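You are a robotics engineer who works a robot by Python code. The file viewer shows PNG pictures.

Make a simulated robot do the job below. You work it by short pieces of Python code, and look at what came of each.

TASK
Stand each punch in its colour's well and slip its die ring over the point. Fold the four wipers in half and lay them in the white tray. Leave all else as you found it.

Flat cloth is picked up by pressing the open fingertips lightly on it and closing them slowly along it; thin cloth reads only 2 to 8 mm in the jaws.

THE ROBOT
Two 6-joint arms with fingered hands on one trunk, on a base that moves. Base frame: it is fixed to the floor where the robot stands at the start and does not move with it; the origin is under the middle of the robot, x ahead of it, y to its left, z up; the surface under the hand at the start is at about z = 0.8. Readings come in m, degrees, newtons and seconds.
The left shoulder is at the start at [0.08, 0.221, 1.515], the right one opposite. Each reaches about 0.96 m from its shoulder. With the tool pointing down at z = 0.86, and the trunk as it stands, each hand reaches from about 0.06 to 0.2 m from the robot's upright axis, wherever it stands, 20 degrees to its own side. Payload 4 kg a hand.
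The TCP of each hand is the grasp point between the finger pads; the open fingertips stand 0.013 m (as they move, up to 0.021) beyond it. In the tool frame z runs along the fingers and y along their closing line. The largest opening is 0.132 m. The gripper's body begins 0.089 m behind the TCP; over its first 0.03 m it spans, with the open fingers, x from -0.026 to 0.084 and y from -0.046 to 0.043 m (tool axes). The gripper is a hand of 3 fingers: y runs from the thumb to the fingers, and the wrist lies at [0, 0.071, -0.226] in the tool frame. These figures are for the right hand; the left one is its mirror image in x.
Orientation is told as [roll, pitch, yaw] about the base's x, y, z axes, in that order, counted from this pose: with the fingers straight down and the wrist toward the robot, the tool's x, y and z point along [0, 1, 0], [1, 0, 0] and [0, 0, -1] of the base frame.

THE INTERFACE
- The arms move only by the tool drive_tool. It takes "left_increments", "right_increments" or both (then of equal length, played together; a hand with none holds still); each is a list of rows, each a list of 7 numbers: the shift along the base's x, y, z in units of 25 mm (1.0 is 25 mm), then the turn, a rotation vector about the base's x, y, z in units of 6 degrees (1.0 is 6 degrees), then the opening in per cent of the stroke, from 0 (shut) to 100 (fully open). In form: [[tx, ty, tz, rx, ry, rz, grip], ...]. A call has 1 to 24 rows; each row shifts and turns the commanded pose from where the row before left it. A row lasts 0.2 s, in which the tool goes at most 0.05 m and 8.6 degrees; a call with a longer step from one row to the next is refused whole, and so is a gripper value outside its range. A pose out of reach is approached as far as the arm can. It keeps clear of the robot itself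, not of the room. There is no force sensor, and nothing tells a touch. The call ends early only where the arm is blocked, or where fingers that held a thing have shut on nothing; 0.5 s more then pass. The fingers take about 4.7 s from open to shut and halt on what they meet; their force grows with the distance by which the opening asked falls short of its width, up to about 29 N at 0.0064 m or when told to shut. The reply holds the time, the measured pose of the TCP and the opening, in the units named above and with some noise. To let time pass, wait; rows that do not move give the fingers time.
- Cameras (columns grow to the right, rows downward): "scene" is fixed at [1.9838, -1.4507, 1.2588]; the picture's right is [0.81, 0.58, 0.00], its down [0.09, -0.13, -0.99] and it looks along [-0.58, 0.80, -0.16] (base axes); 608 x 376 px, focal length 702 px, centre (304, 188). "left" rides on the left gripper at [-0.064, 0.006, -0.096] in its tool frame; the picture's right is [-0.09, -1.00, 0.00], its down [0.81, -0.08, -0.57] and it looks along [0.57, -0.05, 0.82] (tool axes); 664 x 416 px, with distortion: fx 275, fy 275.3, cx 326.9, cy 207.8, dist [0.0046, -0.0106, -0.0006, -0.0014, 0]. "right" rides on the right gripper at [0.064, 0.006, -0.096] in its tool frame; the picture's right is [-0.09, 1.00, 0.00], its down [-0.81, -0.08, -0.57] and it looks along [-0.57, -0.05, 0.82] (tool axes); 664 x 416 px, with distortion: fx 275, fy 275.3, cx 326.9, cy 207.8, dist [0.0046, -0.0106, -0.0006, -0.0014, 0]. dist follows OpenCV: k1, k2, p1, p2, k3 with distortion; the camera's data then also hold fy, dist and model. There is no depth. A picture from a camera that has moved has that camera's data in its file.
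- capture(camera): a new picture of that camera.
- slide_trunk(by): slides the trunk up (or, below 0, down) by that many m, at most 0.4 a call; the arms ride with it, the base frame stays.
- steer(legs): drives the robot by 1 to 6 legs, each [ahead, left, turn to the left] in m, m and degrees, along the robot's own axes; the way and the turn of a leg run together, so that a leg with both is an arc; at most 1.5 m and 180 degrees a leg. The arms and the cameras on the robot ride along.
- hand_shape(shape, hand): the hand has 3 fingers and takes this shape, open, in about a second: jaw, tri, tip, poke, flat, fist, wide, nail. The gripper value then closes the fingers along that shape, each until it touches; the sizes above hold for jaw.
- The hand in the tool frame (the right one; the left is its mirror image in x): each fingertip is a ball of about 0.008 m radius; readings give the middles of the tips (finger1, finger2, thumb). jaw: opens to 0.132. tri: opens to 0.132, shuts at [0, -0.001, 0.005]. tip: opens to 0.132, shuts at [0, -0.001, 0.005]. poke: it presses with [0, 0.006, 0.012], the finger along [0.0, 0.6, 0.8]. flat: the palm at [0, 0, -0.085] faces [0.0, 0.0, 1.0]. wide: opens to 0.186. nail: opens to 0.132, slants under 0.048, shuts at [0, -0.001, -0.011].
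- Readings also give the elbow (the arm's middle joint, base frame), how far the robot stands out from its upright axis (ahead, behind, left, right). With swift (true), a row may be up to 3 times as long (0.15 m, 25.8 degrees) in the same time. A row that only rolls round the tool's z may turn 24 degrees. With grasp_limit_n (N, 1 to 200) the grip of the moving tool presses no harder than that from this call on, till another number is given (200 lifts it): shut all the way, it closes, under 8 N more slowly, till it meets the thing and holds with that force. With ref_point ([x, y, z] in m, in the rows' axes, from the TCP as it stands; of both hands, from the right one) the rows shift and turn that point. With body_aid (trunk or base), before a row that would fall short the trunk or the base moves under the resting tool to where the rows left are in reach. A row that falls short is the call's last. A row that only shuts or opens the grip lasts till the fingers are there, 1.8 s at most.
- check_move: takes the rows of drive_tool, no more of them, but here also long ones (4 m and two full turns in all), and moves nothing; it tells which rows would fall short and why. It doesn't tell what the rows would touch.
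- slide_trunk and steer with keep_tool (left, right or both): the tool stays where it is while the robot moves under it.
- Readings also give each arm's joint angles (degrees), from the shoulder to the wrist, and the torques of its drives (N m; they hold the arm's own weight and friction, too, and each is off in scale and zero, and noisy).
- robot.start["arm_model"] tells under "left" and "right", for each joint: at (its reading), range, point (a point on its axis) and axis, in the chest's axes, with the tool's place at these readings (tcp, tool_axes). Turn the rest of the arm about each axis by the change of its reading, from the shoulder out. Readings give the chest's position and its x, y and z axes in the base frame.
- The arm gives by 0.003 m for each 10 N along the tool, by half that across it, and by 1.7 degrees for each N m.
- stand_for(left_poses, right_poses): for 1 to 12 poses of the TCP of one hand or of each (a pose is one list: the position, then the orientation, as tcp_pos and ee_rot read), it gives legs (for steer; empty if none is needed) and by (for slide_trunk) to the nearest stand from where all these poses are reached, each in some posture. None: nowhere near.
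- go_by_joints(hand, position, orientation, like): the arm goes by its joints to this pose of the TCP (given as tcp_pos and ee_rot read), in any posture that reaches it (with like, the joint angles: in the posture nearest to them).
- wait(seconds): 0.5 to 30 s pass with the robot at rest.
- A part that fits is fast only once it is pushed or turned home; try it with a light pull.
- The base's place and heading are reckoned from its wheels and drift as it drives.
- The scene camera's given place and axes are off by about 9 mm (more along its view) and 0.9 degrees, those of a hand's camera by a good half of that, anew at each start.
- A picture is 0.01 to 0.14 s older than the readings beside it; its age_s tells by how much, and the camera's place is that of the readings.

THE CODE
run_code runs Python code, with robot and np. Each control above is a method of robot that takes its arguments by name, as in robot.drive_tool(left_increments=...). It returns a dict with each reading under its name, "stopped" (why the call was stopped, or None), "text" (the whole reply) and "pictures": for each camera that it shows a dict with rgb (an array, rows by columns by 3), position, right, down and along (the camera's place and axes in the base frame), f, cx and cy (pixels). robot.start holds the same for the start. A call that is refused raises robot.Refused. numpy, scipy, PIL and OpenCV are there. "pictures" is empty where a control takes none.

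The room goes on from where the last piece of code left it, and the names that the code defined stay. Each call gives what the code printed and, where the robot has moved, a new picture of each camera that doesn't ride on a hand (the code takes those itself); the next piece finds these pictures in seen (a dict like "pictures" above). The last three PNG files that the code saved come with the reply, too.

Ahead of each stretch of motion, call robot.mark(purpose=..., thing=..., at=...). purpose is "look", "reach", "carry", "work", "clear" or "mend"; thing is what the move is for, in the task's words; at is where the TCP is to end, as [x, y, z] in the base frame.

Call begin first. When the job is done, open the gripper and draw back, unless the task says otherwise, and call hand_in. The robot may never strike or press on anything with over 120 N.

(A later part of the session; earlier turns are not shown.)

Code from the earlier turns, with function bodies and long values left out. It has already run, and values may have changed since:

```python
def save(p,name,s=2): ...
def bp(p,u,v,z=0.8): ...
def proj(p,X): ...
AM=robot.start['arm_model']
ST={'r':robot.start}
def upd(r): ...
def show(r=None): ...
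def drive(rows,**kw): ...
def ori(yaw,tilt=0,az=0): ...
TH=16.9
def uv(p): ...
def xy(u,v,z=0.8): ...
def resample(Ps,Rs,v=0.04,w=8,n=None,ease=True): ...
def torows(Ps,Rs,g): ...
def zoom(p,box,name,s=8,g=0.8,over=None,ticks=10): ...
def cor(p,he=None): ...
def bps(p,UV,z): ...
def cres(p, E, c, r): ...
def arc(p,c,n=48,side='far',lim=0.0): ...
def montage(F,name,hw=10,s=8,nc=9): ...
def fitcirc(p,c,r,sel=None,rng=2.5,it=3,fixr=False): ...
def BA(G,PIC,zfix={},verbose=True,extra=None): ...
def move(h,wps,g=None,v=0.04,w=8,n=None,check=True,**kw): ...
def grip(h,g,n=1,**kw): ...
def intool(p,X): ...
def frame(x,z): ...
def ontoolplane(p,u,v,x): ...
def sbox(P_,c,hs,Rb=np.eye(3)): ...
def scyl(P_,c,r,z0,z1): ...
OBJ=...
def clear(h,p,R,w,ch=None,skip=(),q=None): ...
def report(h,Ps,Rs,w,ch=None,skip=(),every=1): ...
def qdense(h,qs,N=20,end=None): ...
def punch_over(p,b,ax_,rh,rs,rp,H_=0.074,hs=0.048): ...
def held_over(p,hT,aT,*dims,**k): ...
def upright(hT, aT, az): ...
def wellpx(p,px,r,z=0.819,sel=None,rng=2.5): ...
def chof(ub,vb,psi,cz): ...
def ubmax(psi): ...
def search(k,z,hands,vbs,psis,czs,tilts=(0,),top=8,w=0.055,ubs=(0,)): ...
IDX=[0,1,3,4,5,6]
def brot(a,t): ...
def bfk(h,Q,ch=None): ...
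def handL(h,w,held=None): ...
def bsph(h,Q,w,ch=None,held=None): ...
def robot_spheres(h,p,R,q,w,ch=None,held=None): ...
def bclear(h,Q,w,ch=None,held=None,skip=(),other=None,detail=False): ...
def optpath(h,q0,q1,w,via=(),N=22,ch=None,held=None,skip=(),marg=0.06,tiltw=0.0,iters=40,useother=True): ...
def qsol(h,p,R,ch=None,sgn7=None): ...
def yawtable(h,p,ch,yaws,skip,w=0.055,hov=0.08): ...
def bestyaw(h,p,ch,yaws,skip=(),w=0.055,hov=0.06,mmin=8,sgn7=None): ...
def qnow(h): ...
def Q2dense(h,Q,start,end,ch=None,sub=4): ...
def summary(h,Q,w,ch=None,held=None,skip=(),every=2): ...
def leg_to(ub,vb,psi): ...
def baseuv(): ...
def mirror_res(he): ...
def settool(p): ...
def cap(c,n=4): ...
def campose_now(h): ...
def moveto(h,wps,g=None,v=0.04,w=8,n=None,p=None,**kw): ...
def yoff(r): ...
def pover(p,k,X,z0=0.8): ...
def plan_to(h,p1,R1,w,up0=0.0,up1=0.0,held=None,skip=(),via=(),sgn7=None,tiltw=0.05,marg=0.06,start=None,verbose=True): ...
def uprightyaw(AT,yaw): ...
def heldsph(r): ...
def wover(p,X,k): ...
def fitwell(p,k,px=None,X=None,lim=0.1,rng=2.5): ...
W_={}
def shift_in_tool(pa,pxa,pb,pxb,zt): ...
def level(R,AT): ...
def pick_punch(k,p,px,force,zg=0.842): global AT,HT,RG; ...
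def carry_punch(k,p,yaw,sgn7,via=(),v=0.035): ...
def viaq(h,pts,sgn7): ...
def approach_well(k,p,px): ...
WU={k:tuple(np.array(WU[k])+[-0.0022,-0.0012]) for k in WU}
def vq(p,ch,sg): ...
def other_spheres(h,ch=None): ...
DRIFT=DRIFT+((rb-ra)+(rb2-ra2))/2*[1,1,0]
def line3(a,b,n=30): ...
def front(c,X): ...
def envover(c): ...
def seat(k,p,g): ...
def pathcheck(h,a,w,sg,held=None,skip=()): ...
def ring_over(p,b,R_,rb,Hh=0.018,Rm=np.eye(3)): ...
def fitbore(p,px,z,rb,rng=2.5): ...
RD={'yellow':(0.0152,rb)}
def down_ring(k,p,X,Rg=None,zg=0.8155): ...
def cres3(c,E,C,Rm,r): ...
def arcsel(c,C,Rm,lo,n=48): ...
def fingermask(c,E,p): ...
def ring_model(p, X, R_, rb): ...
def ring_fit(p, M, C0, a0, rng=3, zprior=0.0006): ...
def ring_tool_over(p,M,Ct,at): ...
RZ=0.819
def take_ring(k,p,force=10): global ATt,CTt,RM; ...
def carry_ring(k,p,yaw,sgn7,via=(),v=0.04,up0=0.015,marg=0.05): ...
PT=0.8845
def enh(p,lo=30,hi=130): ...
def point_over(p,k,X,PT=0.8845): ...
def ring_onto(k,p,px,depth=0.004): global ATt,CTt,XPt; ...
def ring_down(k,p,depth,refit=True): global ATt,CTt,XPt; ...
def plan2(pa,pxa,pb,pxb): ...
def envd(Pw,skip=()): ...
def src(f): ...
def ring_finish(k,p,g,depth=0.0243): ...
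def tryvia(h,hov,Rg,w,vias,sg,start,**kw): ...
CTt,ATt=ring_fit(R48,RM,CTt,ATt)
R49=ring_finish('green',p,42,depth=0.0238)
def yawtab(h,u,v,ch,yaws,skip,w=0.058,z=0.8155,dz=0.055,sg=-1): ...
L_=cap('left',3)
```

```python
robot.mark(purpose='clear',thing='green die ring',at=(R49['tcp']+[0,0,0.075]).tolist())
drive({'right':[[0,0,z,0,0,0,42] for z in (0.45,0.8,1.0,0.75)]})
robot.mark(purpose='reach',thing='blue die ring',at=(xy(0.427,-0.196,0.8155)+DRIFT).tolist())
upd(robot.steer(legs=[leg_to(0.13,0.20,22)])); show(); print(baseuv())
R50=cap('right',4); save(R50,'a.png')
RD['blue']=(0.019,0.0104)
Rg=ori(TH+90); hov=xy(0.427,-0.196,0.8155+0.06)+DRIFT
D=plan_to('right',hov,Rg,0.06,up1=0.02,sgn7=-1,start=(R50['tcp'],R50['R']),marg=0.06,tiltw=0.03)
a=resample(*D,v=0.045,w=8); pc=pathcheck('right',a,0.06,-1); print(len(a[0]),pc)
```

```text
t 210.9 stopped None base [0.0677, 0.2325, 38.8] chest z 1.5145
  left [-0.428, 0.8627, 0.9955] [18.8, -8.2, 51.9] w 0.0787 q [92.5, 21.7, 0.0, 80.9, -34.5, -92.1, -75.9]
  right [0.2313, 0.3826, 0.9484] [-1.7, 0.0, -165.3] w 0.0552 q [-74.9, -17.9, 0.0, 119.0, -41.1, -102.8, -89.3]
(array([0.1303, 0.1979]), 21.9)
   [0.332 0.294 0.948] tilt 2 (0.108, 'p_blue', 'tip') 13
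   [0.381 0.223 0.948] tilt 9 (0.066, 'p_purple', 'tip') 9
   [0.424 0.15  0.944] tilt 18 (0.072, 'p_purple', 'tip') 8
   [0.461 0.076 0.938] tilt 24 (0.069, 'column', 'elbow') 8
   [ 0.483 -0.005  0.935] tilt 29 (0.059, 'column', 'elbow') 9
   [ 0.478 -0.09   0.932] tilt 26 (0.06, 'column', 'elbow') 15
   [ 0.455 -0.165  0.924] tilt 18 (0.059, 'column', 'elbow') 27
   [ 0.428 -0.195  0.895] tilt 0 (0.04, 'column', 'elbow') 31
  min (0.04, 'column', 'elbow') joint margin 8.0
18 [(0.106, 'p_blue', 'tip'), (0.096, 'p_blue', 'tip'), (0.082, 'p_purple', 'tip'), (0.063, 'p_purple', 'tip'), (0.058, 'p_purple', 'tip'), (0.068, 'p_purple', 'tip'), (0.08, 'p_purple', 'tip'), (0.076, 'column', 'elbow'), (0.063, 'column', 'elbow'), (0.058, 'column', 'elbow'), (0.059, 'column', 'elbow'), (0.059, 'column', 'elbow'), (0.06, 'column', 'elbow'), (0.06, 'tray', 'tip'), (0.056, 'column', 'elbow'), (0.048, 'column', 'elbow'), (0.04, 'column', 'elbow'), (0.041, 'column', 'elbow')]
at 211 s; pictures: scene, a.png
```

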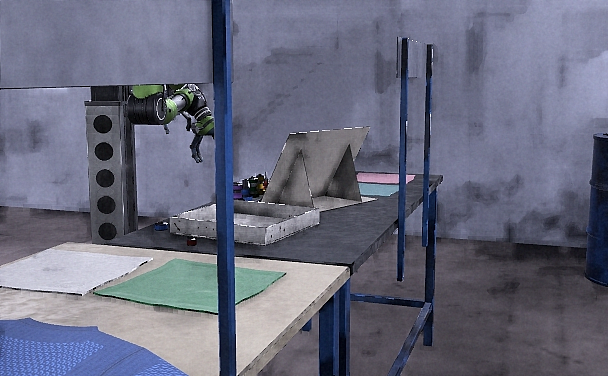

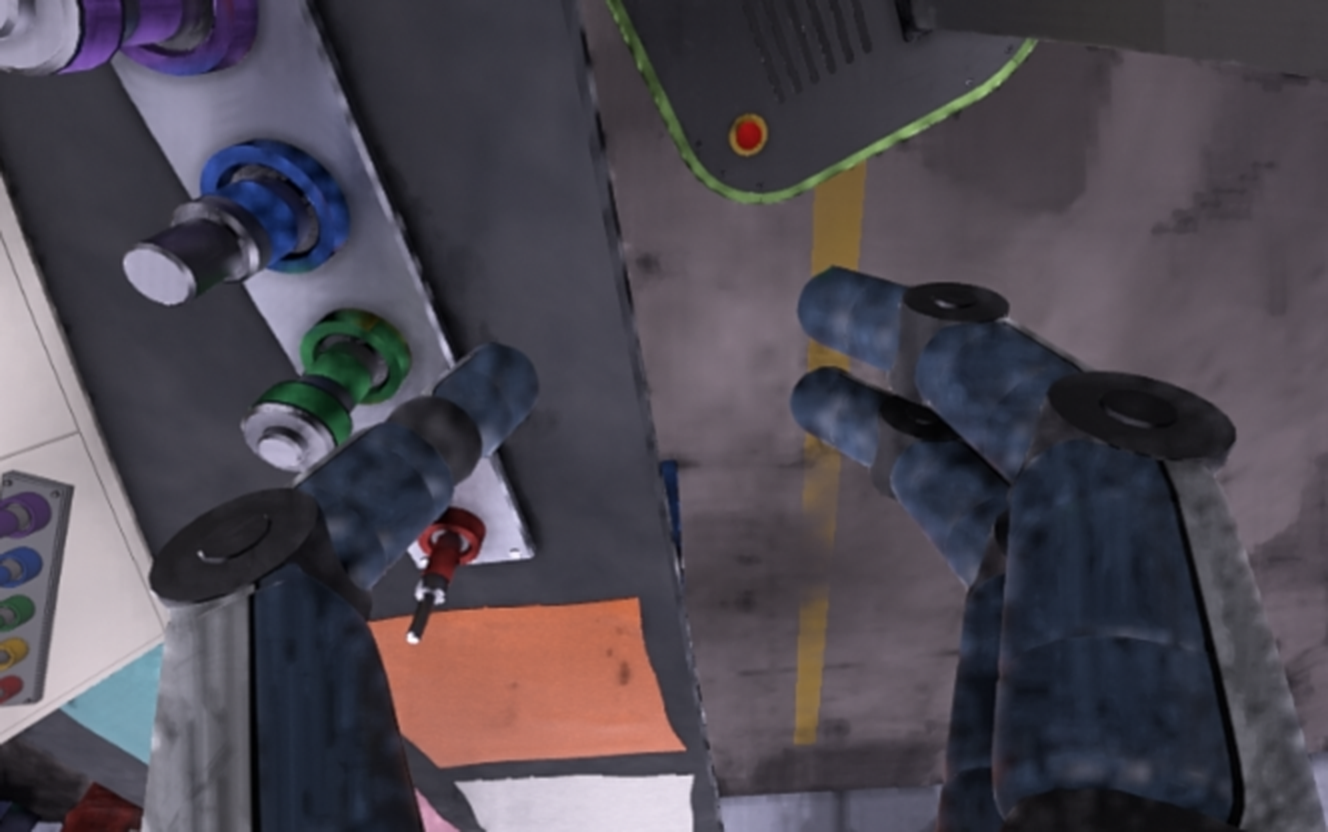

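```python
Xb=bp(cor(R50),137.5,103.5,0.822); print('blue well seen',uv(Xb-DRIFT),WU['blue'], 'top',uv(bp(cor(R50),79.5,136,PT)-DRIFT))
rows=torows(*a,46); t=robot.check_move(right_increments=rows)['text']; print(t[:300])
if t.startswith('every row'):
    drive({'right':rows}); show()
    R51=cap('right',6); Xg=xy(0.427,-0.196,0.801)+DRIFT
    save(R51,'b.png'); zoom(R51,(260,60,420,210),'a.png',6,over=ring_over(R51,Xg,*RD['blue']))
```

```text
blue well seen [0.4813 0.2768 0.822 ] (np.float64(0.4853), np.float64(0.27980000000000005)) top [0.4828 0.2775 0.8845]
every row is in reach
right fingertips at the last pose, as now bent (base frame): [[0.441, -0.031, 0.871], [0.464, -0.024, 0.871], [0.473, -0.096, 0.872]]
t 215.7 stopped None base [0.0672, 0.2321, 38.8] chest z 1.5145
  left [-0.4316, 0.8606, 0.995] [18.7, -8.4, 51.9] w 0.0787 q [92.5, 21.8, 0.0, 80.7, -34.5, -92.0, -75.9]
  right [0.4629, -0.0608, 0.8758] [0.0, 0.2, 106.8] w 0.0603 q [70.0, -26.5, 0.0, 112.6, -30.6, -58.0, -128.1]
at 216 s; pictures: scene, b.png, a.png
```

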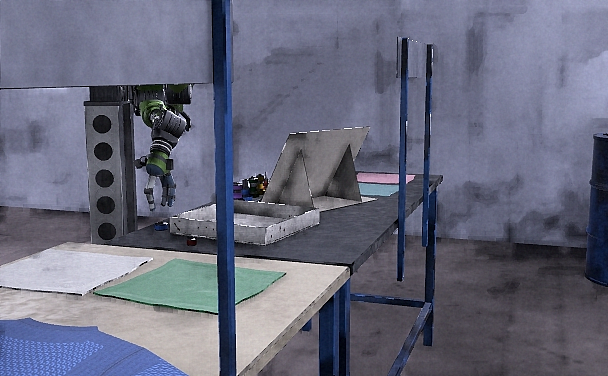

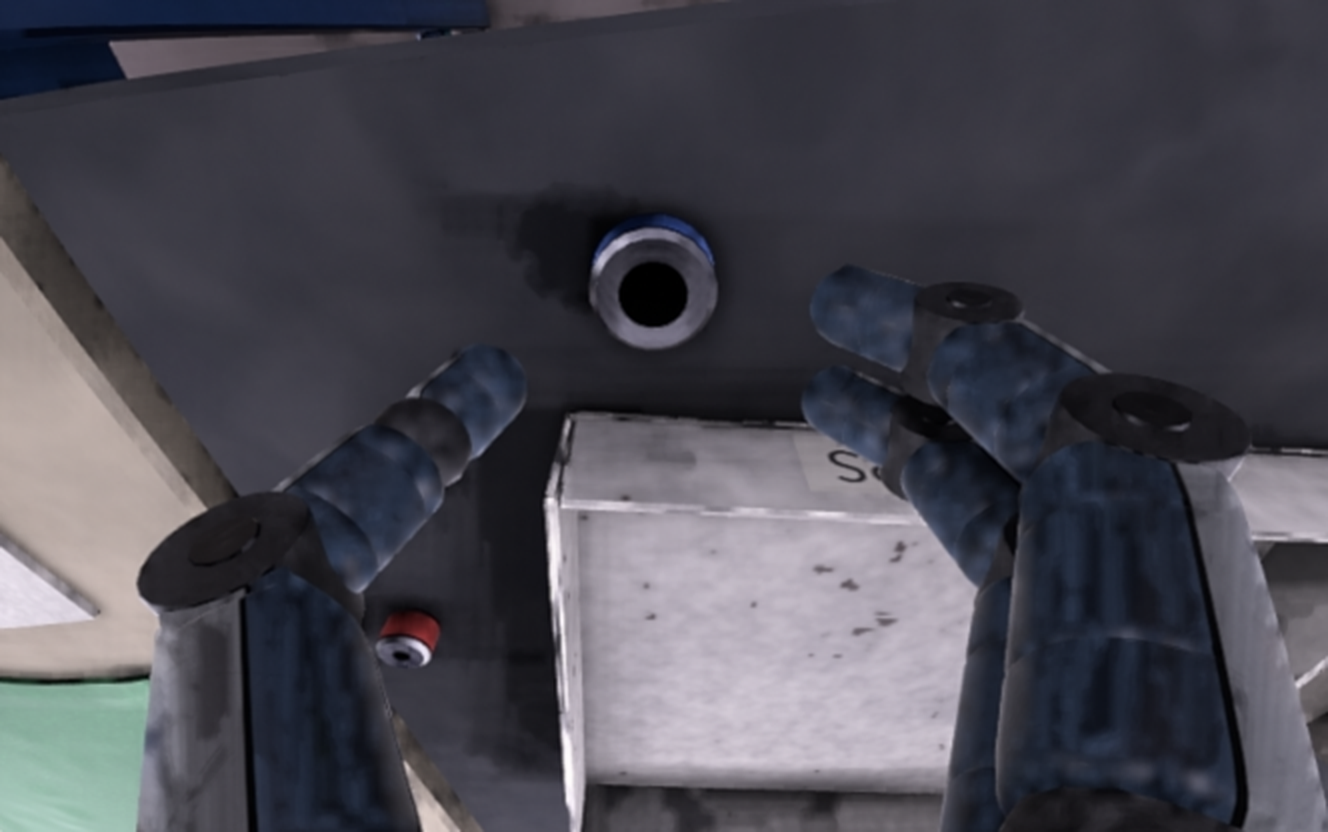

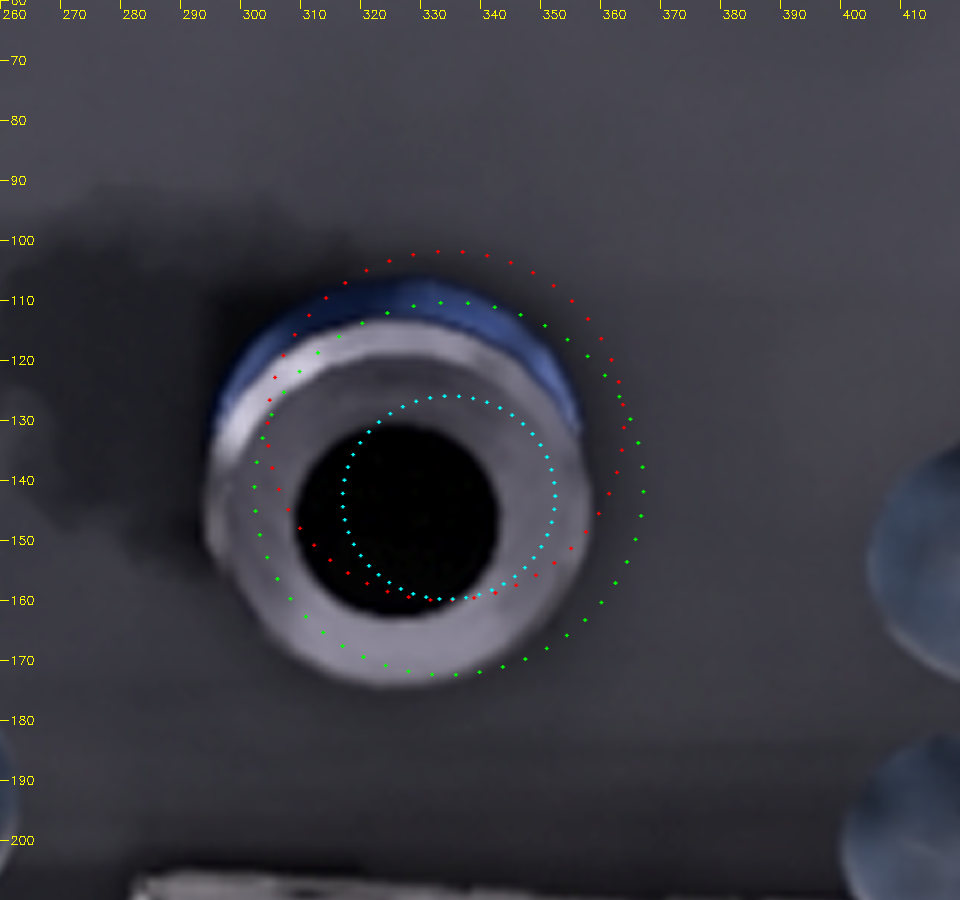

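```python
DRIFT=DRIFT+xy(-0.003,-0.0025,0)
X,rb=fitbore(R51,(326,146.5),RZ,0.0102); print(uv(X-DRIFT)); RD['blue']=(0.019,rb); OBJ['r_blue'][:2]=uv(X-DRIFT)[:2].tolist()
print('red',uv(bp(cor(R51),201.5,327.5,RZ)-DRIFT),'tray NR',uv(bp(cor(R51),275,251,0.849)-DRIFT),uv(bp(cor(R51),450,260,0.849)-DRIFT))
R52=down_ring('blue',R51,X); show()
zoom(R52,(230,100,440,270),'a.png',5,over=ring_over(R52,X-[0,0,0.018],*RD['blue']))
```

```text
bore [ 0.4695 -0.0625  0.819 ] 0.01029 48 0.08
[ 0.432  -0.1987  0.819 ]
red [ 0.6086 -0.3378  0.819 ] tray NR [ 0.4843 -0.235   0.849 ] [ 0.5014 -0.1259  0.849 ]
[(0.031, 'tray', 'knuck')]
tcp err [ 0.0006 -0.0004  0.0008]
t 217.5 stopped None base [0.0672, 0.2321, 38.8] chest z 1.5145
  left [-0.4317, 0.8608, 0.995] [18.7, -8.4, 51.9] w 0.0787 q [92.5, 21.8, 0.0, 80.7, -34.5, -92.0, -75.9]
  right [0.4686, -0.0639, 0.8162] [0.0, 0.2, 106.8] w 0.0603 q [69.9, -23.3, 0.0, 100.3, -34.1, -50.3, -122.0]
at 217 s; pictures: scene, a.png
```

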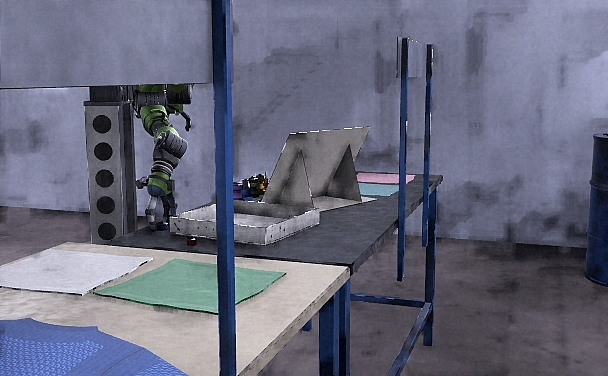

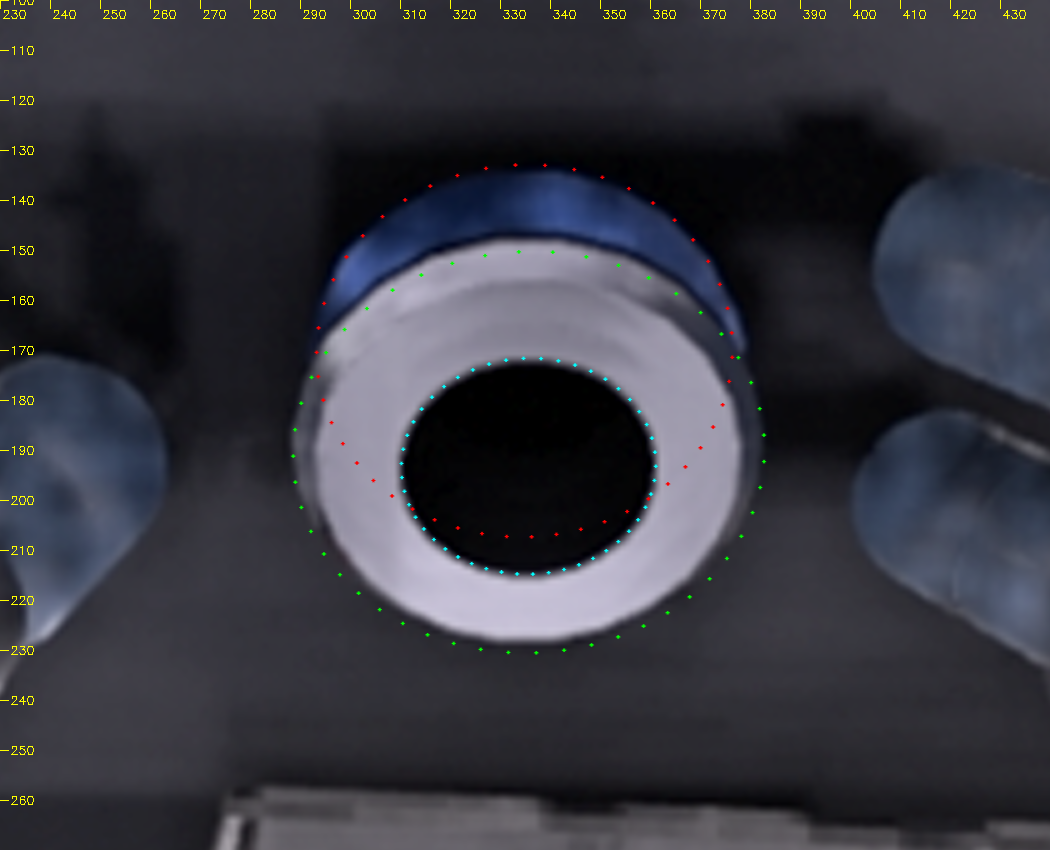

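```python
R53=take_ring('blue',R52,12)
a,mc=carry_ring('blue',R53,180,-1,v=0.042,up0=0.03)
print(pathcheck('right',a,0.03,-1,held=[(0.005,0.019)]))
```

```text
bore [ 0.4698 -0.0625  0.819 ] 0.0104 48 0.09
  edge 0 0.01039 0 48 0.08
  edge 1 0.0171 0 28 0.24
  edge 2 0.019 0.00241 18 0.24
  edge 3 0.019 0.01737 19 0.39
[ 0.0002  0.0011 -0.0027]
[[0.0115, 0.0228, 0.0054], [-0.0121, 0.024, 0.0043], [-0.0005, -0.0239, 0.0027]] 0.0322
ring in tool [ 0.0001  0.0009 -0.0033] [-0.0036  0.0053 -1.    ] n [48, 18, 14, 16] rms 0.21
t 220.7 stopped None base [0.0672, 0.2321, 38.8] chest z 1.5145
  left [-0.4317, 0.8607, 0.9951] [18.7, -8.4, 51.9] w 0.0787 q [92.5, 21.8, 0.0, 80.7, -34.5, -92.0, -75.9]
  right [0.468, -0.0638, 0.8463] [0.0, 0.2, 106.8] w 0.0322 q [70.0, -24.7, 0.0, 106.4, -32.1, -54.3, -125.4]
ring in tool [-0.0001  0.0008 -0.0031] [ 0.0047  0.0057 -1.    ] n [48, 20, 14, 15] rms 0.27
   [ 0.432 -0.2    0.876] tilt 0 (0.034, 'tray', 'held') 35
   [ 0.45  -0.164  0.912] tilt 15 (0.048, 'column', 'elbow') 32
   [ 0.484 -0.101  0.927] tilt 21 (0.05, 'column', 'elbow') 23
   [ 0.508 -0.025  0.936] tilt 22 (0.049, 'column', 'elbow') 19
   [0.514 0.055 0.945] tilt 19 (0.056, 'column', 'elbow') 19
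   [0.512 0.136 0.954] tilt 13 (0.065, 'p_purple', 'held') 21
   [0.504 0.217 0.958] tilt 7 (0.05, 'p_purple', 'held') 25
   [0.489 0.298 0.942] tilt 0 (0.033, 'p_blue', 'held') 32
  min (0.033, 'p_blue', 'held') joint margin 18.8
18 min (0.036, 'p_blue', 'held') end (0.021, 'p_blue', 'held')
[(0.022, 'table', 'held'), (0.029, 'tray', 'held'), (0.041, 'tray', 'held'), (0.046, 'column', 'elbow'), (0.048, 'column', 'elbow'), (0.049, 'column', 'elbow'), (0.049, 'column', 'elbow'), (0.049, 'column', 'elbow'), (0.049, 'column', 'elbow'), (0.053, 'column', 'elbow'), (0.06, 'column', 'elbow'), (0.071, 'column', 'elbow'), (0.061, 'p_purple', 'held'), (0.05, 'p_purple', 'held'), (0.05, 'p_purple', 'held'), (0.047, 'p_blue', 'held'), (0.036, 'p_blue', 'held'), (0.021, 'p_blue', 'held')]
at 221 s; pictures: scene, a.png
```

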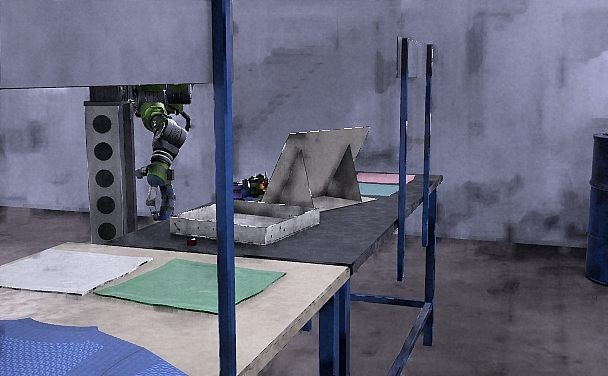

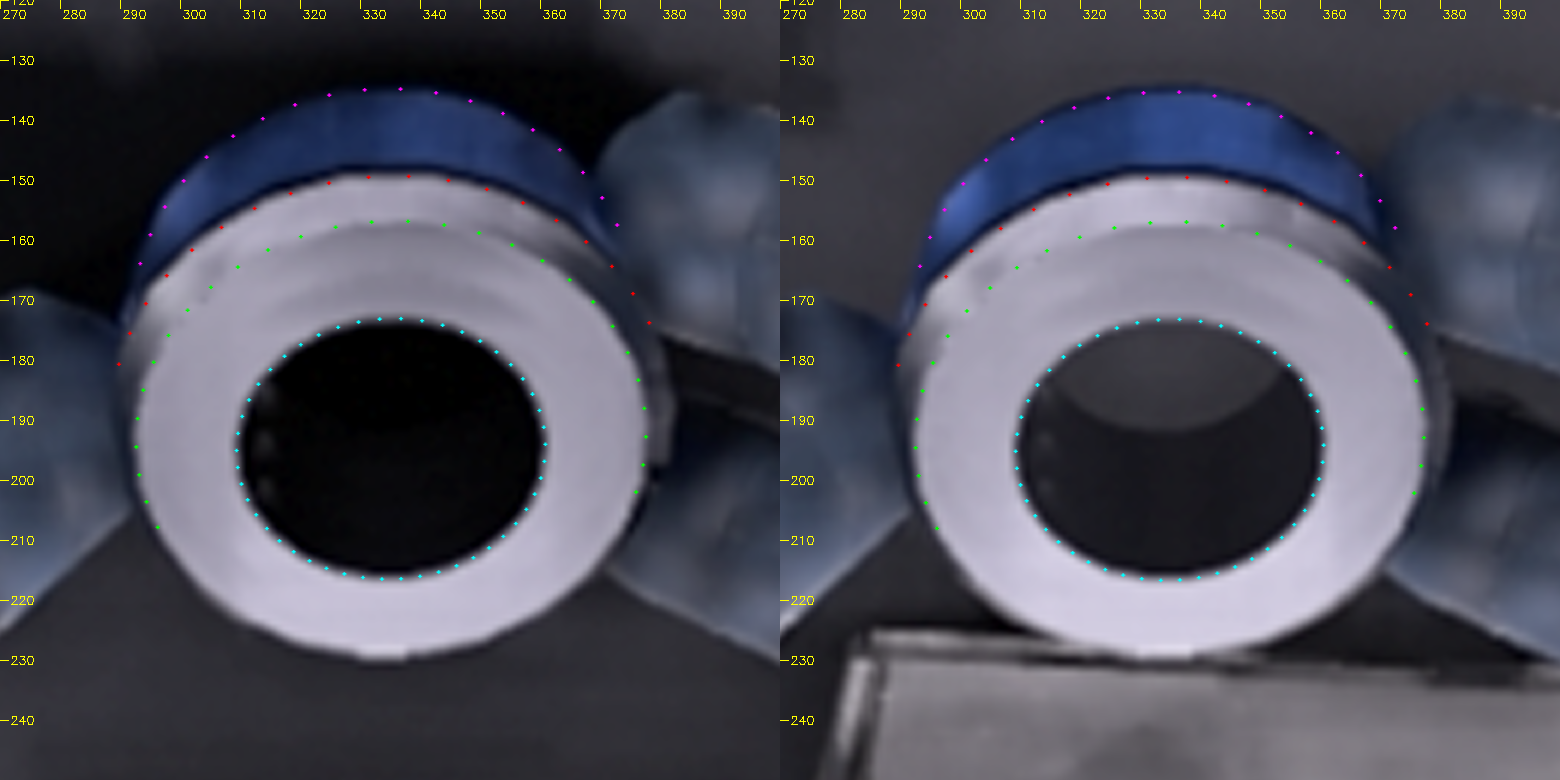

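```python
drive({'right':torows(*a,0)}); show()
R54=cap('right',6); CTt,ATt=ring_fit(R54,RM,CTt,ATt)
Xg=xy(*WU['blue'],PT)+DRIFT; px=proj(cor(R54),Xg); print(px,proj(cor(R54),Xg-[0,0,0.0625]))
save(R54,'b.png')
zoom(R54,(285,45,375,150),'a.png',9,over=point_over(R54,'blue',Xg)+wover(R54,Xg,'blue'),ticks=5)
```

```text
t 225.3 stopped None base [0.0672, 0.2321, 38.8] chest z 1.5145
  left [-0.4315, 0.861, 0.9949] [18.7, -8.4, 51.9] w 0.0787 q [92.5, 21.8, 0.0, 80.8, -34.5, -92.1, -75.9]
  right [0.3755, 0.4286, 0.9299] [0.1, -0.7, -163.0] w 0.0322 q [-42.8, -12.8, 0.0, 111.8, -35.4, -81.5, -115.6]
ring in tool [ 0.0002  0.0008 -0.0037] [-0.0228 -0.0041 -0.9997] n [48, 20, 11, 12] rms 0.17
[330.184  112.0204] [328.2818  85.98  ]
at 225 s; pictures: scene, b.png, a.png
```

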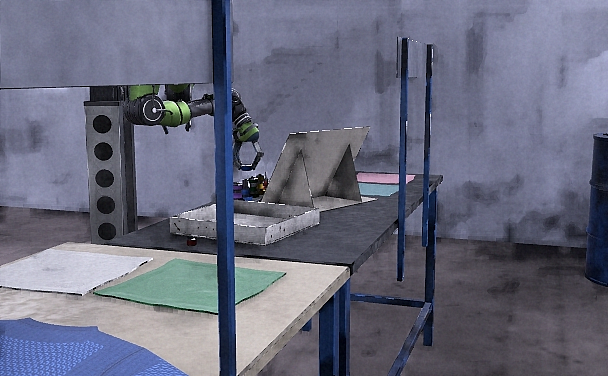

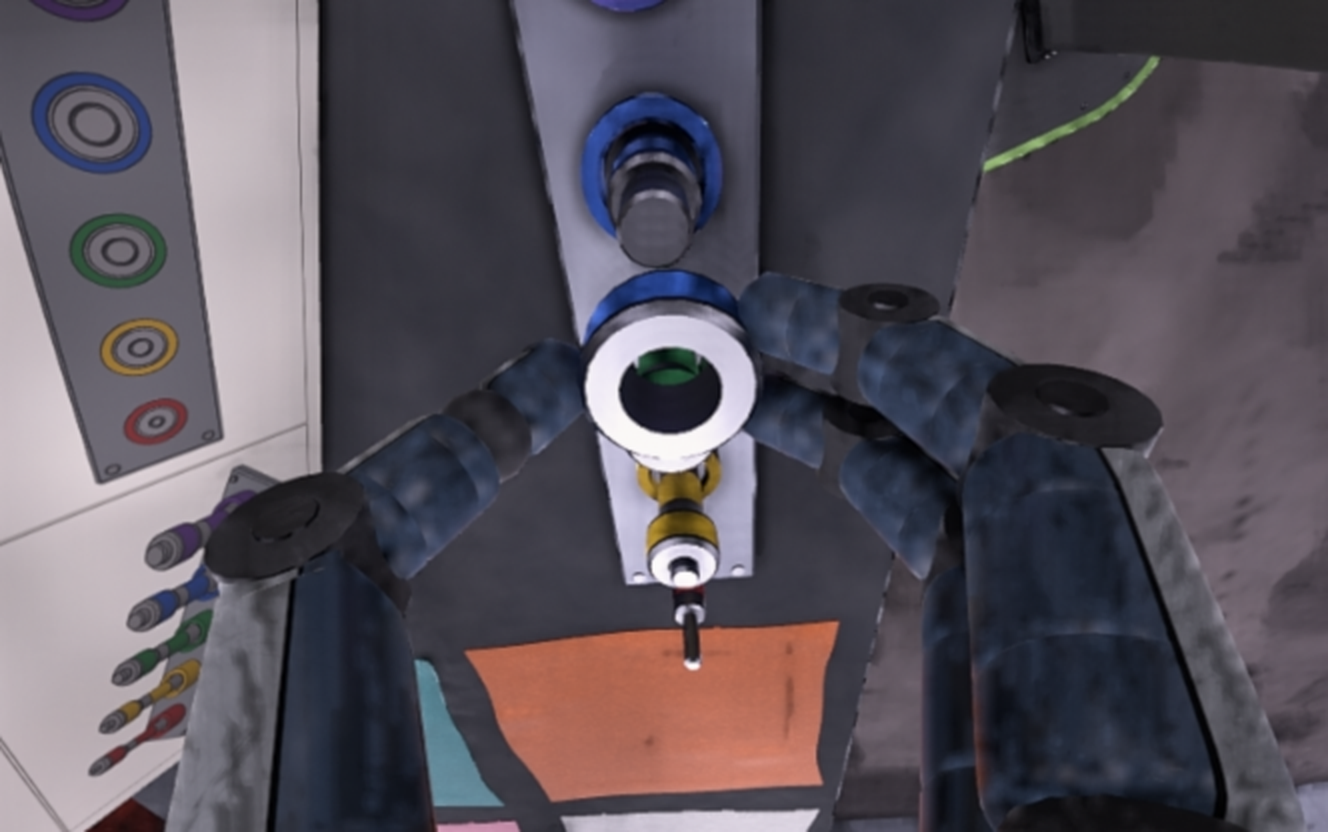

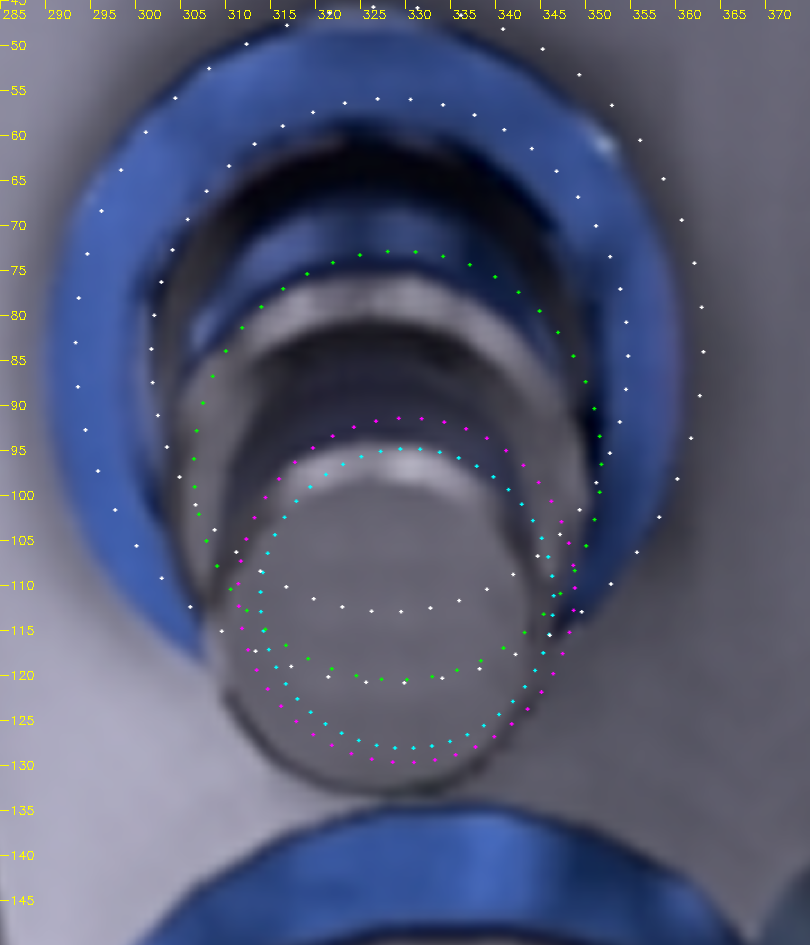

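```python
W_['blue']=fitwell(R54,'blue',px=(325.5,88),lim=0.4); print(bp(cor(R54),327.2,114.9,PT)-W_['blue'],uv(W_['blue']-DRIFT))
p=ring_onto('blue',R54,(327.2,114.9)); show()
```

```text
well blue [0.383  0.4123 0.822 ] n [22, 28] rms 0.56
[-0.0004  0.0002  0.0625] [0.4873 0.2808 0.822 ]
ring in tool [ 0.0001  0.0008 -0.0035] [-0.0108  0.0077 -0.9999] n [48, 21, 11, 15] rms 0.25
ring bottom - point top [-0.0001  0.0005  0.0043] axis [-0.0127 -0.0138  0.9998]
t 226.6 stopped None base [0.0672, 0.2321, 38.8] chest z 1.5145
  left [-0.4315, 0.861, 0.9949] [18.7, -8.4, 51.9] w 0.0787 q [92.5, 21.8, 0.0, 80.8, -34.5, -92.0, -75.9]
  right [0.3813, 0.412, 0.9031] [-1.1, 0.5, -163.0] w 0.0322 q [-41.6, -16.1, 0.0, 109.9, -36.4, -75.2, -112.6]
at 227 s; pictures: scene, a.png
```

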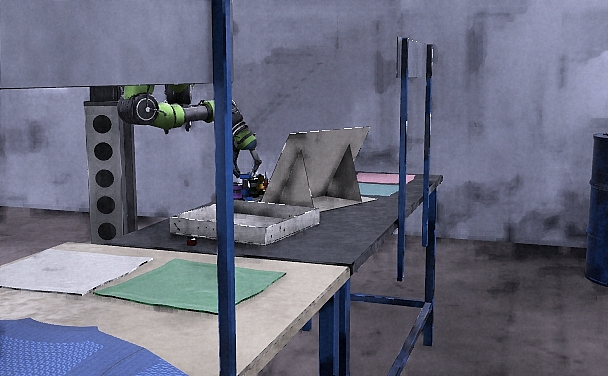

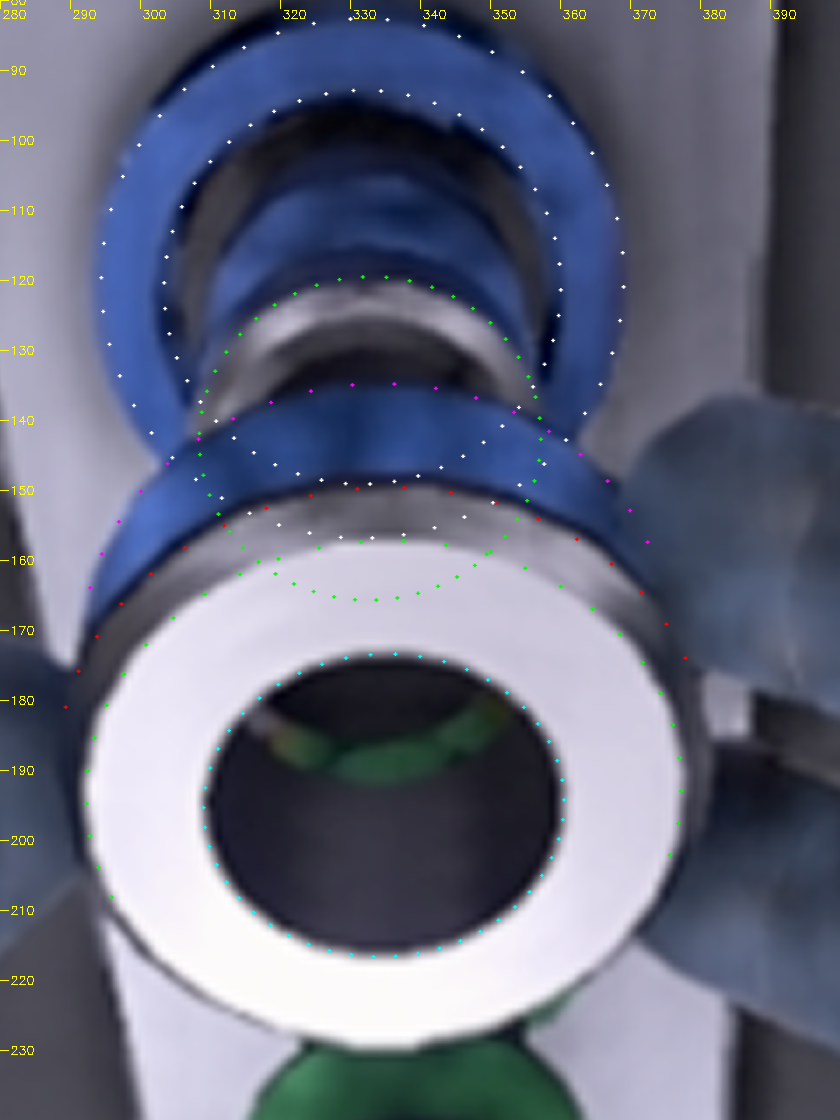

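```python
p=ring_down('blue',p,0.008); show()
```

```text
well blue [0.3835 0.4126 0.822 ] n [19, 23] rms 0.44
shift [0.0004 0.0003 0.    ]
[[0.0115, 0.0228, 0.0054], [-0.0121, 0.024, 0.0043], [-0.0005, -0.0239, 0.0027]]
ring in tool [ 0.0002  0.0009 -0.0033] [ 0.0031  0.0057 -1.    ] n [48, 20, 11, 15] rms 0.33
ring bottom - point top [ 0.0002 -0.0002 -0.0078] axis [-0.0068 -0.0271  0.9996]
t 227.9 stopped None base [0.0672, 0.2321, 38.8] chest z 1.5145
  left [-0.4315, 0.861, 0.9949] [18.7, -8.4, 51.9] w 0.0787 q [92.5, 21.8, 0.0, 80.8, -34.5, -92.0, -75.9]
  right [0.3823, 0.4117, 0.891] [-1.1, 0.5, -163.0] w 0.032 q [-41.4, -16.1, 0.0, 107.8, -36.7, -73.5, -111.5]
at 228 s; pictures: scene, a.png
```

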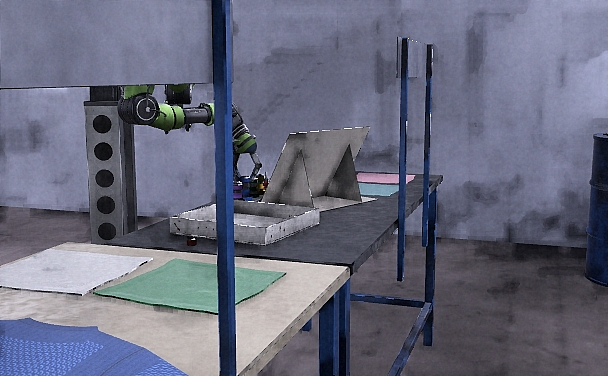

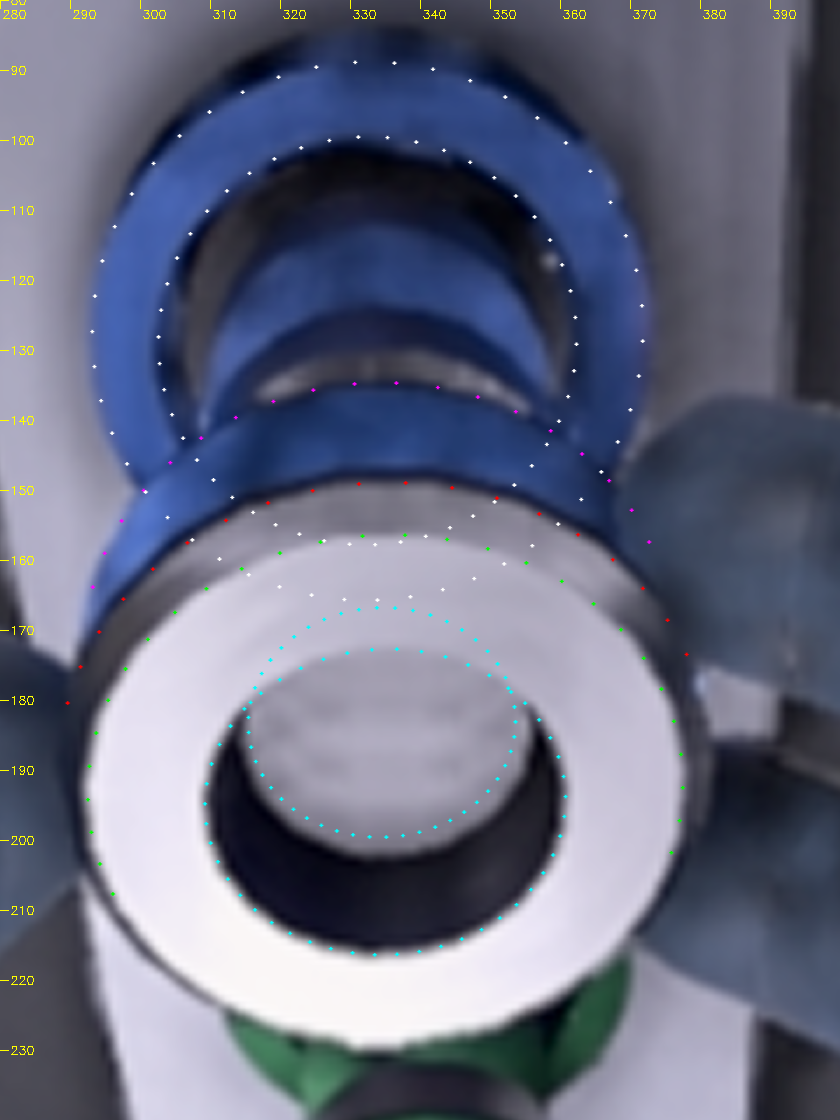

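```python
R55=ring_finish('blue',p,40,depth=0.0238)
DRIFT=DRIFT+xy(0.002,0.001,0)
OBJ['r_red'][:2]=[0.6055,-0.3385]
print(yawtab('right',0.6055,-0.3385,None,range(0,70,5),['r_red'],w=0.05))
```

```text
[[0.0115, 0.0228, 0.0054], [-0.0121, 0.024, 0.0043], [-0.0005, -0.0239, 0.0027]]
ring in tool [ 0.0002  0.0008 -0.0038] [-0.0325 -0.0008 -0.9995] n [32, 20, 13, 12] rms 0.32
ring bottom - point top [-0.     -0.0009 -0.023 ] axis [-0.0114  0.0093  0.9999]
t 230.3 stopped None base [0.0672, 0.2321, 38.8] chest z 1.5145
  left [-0.4316, 0.861, 0.9949] [18.7, -8.4, 51.9] w 0.0787 q [92.5, 21.8, 0.0, 80.8, -34.5, -92.0, -75.9]
  right [0.3822, 0.4116, 0.8743] [-1.1, 0.5, -163.0] w 0.0522 q [-41.4, -15.8, 0.0, 104.8, -37.2, -71.3, -109.8]
bore [0.3825 0.4141 0.877 ] 0.01077 32 0.33
bore - point [-0.0005  0.0013 -0.0075]
[(0, 7, 0.046, 'tray'), (5, 9, 0.042, 'tray'), (10, 10, 0.038, 'tray'), (15, 12, 0.035, 'tray'), (20, 14, 0.031, 'tray'), (25, 17, 0.028, 'tray'), (30, 19, 0.025, 'tray'), (35, 21, 0.023, 'tray'), (40, 24, 0.021, 'tray'), (45, 27, 0.019, 'tray'), (50, 30, 0.018, 'tray'), (55, 32, 0.017, 'tray'), (60, 35, 0.016, 'tray'), (65, 38, 0.016, 'tray')]
at 230 s; pictures: scene, a.png
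```

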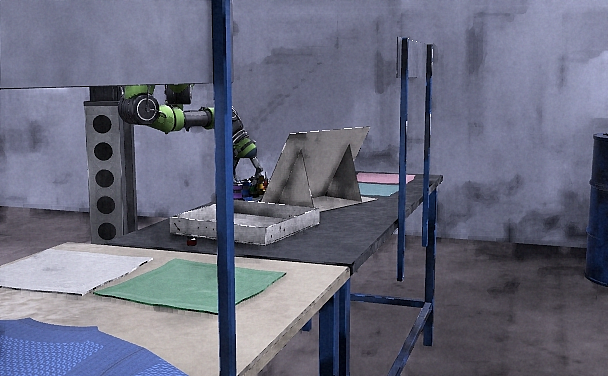

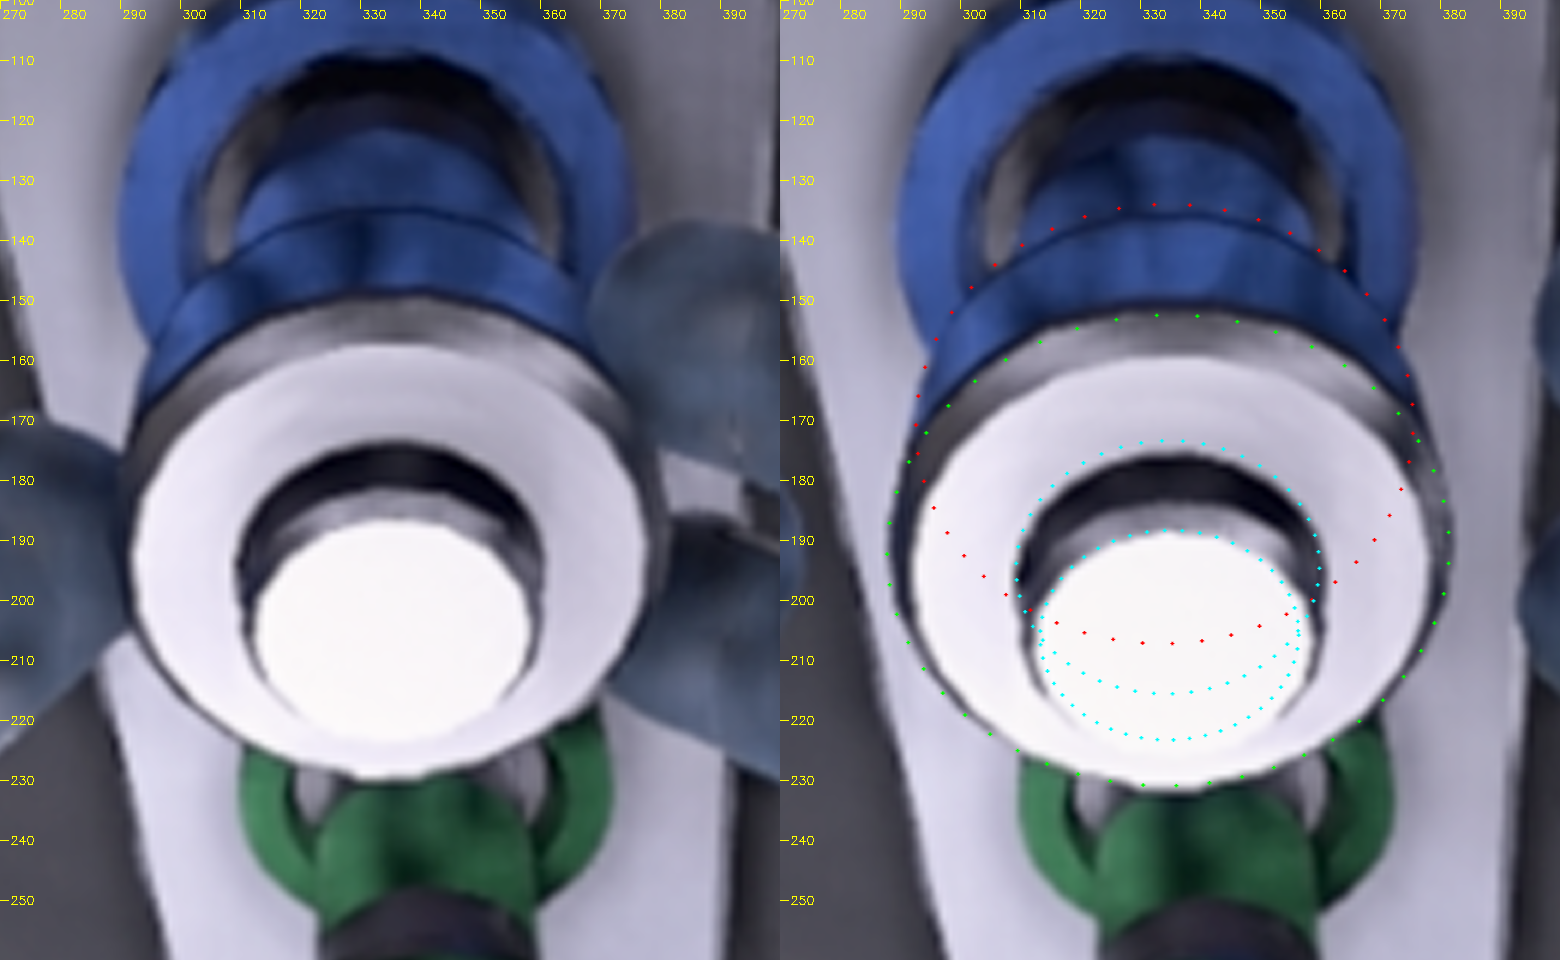

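```python
RD['red']=(0.0131,0.0045)
Rg=ori(TH+30); hov=xy(0.6055,-0.3385,0.8155+0.06)+DRIFT
D=plan_to('right',hov,Rg,0.052,up0=0.035,up1=0.02,sgn7=-1,start=(R55['tcp'],R55['R']),marg=0.06,tiltw=0.03)
a=resample(*D,v=0.045,w=8); pc=pathcheck('right',a,0.052,-1); print(len(a[0]),pc)
print(np.round([uv(p-DRIFT) for p in a[0]],3))
print(envd(np.array([hov])).keys())
```

```text
[0.486 0.28  0.909] tilt 1 (0.016, 'p_blue', 'tip') 37
   [0.515 0.193 0.955] tilt 2 (0.059, 'p_purple', 'tip') 26
   [0.542 0.105 0.96 ] tilt 4 (0.073, 'column', 'elbow') 21
   [0.564 0.016 0.953] tilt 4 (0.064, 'column', 'elbow') 18
   [ 0.582 -0.075  0.945] tilt 4 (0.095, 'column', 'elbow') 16
   [ 0.596 -0.168  0.938] tilt 4 (0.088, 'tray', 'tip') 14
   [ 0.604 -0.26   0.927] tilt 2 (0.066, 'tray', 'tip') 12
   [ 0.606 -0.337  0.894] tilt 0 (0.055, 'tray', 'tip') 15
  min (0.016, 'p_blue', 'tip') joint margin 12.4
23 [(0.005, 'p_blue', 'tip'), (0.006, 'p_blue', 'tip'), (0.026, 'p_blue', 'tip'), (0.044, 'p_purple', 'tip'), (0.056, 'p_purple', 'tip'), (0.063, 'p_purple', 'tip'), (0.068, 'p_purple', 'tip'), (0.076, 'column', 'elbow'), (0.068, 'column', 'elbow'), (0.064, 'column', 'elbow'), (0.063, 'column', 'elbow'), (0.067, 'column', 'elbow'), (0.077, 'column', 'elbow'), (0.091, 'column', 'elbow'), (0.106, 'tray', 'tip'), (0.11, 'tray', 'tip'), (0.089, 'tray', 'tip'), (0.075, 'tray', 'tip'), (0.071, 'tray', 'tip'), (0.063, 'tray', 'tip'), (0.055, 'tray', 'tip'), (0.055, 'tray', 'tip'), (0.044, 'tray', 'tip')]
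[[ 0.486  0.28   0.874]
 [ 0.486  0.28   0.896]
 [ 0.493  0.26   0.923]
 [ 0.503  0.231  0.94 ]
 [ 0.512  0.202  0.952]
 [ 0.522  0.172  0.959]
 [ 0.531  0.143  0.961]
 [ 0.539  0.114  0.961]
 [ 0.547  0.084  0.959]
 [ 0.554  0.055  0.957]
 [ 0.562  0.025  0.955]
 [ 0.568 -0.006  0.952]
 [ 0.575 -0.037  0.949]
 [ 0.581 -0.069  0.946]
 [ 0.586 -0.101  0.944]
 [ 0.591 -0.135  0.941]
 [ 0.596 -0.169  0.939]
 [ 0.599 -0.204  0.936]
 [ 0.603 -0.239  0.932]
 [ 0.605 -0.274  0.926]
 [ 0.606 -0.307  0.916]
 [ 0.606 -0.338  0.896]
 [ 0.606 -0.338  0.876]]
dict_keys(['table', 'board', 'gusset0', 'gusset1', 'tray', 'posts', 'rack', 'r_red', 'p_yellow', 'p_purple', 'p_red', 'p_green', 'p_blue'])
at 230 s; pictures: none, as the robot has not moved
```

```python
def ease(a,z1=0.012,z2=0.032):
    Ps=list(a[0]); Rs=list(a[1]); Ps=[Ps[0],Ps[0]+[0,0,z1],Ps[0]+[0,0,z2]]+Ps[2:]; Rs=[Rs[0],Rs[0],Rs[1]]+Rs[2:]; Ps[3]=Ps[3]+[0,0,0.005]; return Ps,Rs
a=ease(a)
robot.mark(purpose='reach',thing='red die ring',at=(xy(0.6055,-0.3385,0.8155)+DRIFT).tolist())
drive({'right':torows(*a,np.r_[[40]*5,[36]*(len(a[0])-6)])}); show()
R56=cap('right',6); Xg=xy(0.6055,-0.3385,0.801)+DRIFT
save(R56,'b.png'); zoom(R56,(280,90,390,190),'a.png',8,over=ring_over(R56,Xg,*RD['red']))
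```

```text
t 235.5 stopped None base [0.0672, 0.2321, 38.8] chest z 1.5145
  left [-0.4309, 0.8607, 0.9955] [18.7, -8.4, 51.9] w 0.0787 q [92.5, 21.9, 0.0, 80.6, -34.5, -92.0, -75.8]
  right [0.6764, -0.1458, 0.8756] [0.2, -0.1, 46.9] w 0.0485 q [63.3, 20.5, 0.0, 63.2, -37.7, -97.0, -71.7]
at 236 s; pictures: scene, b.png, a.png
```

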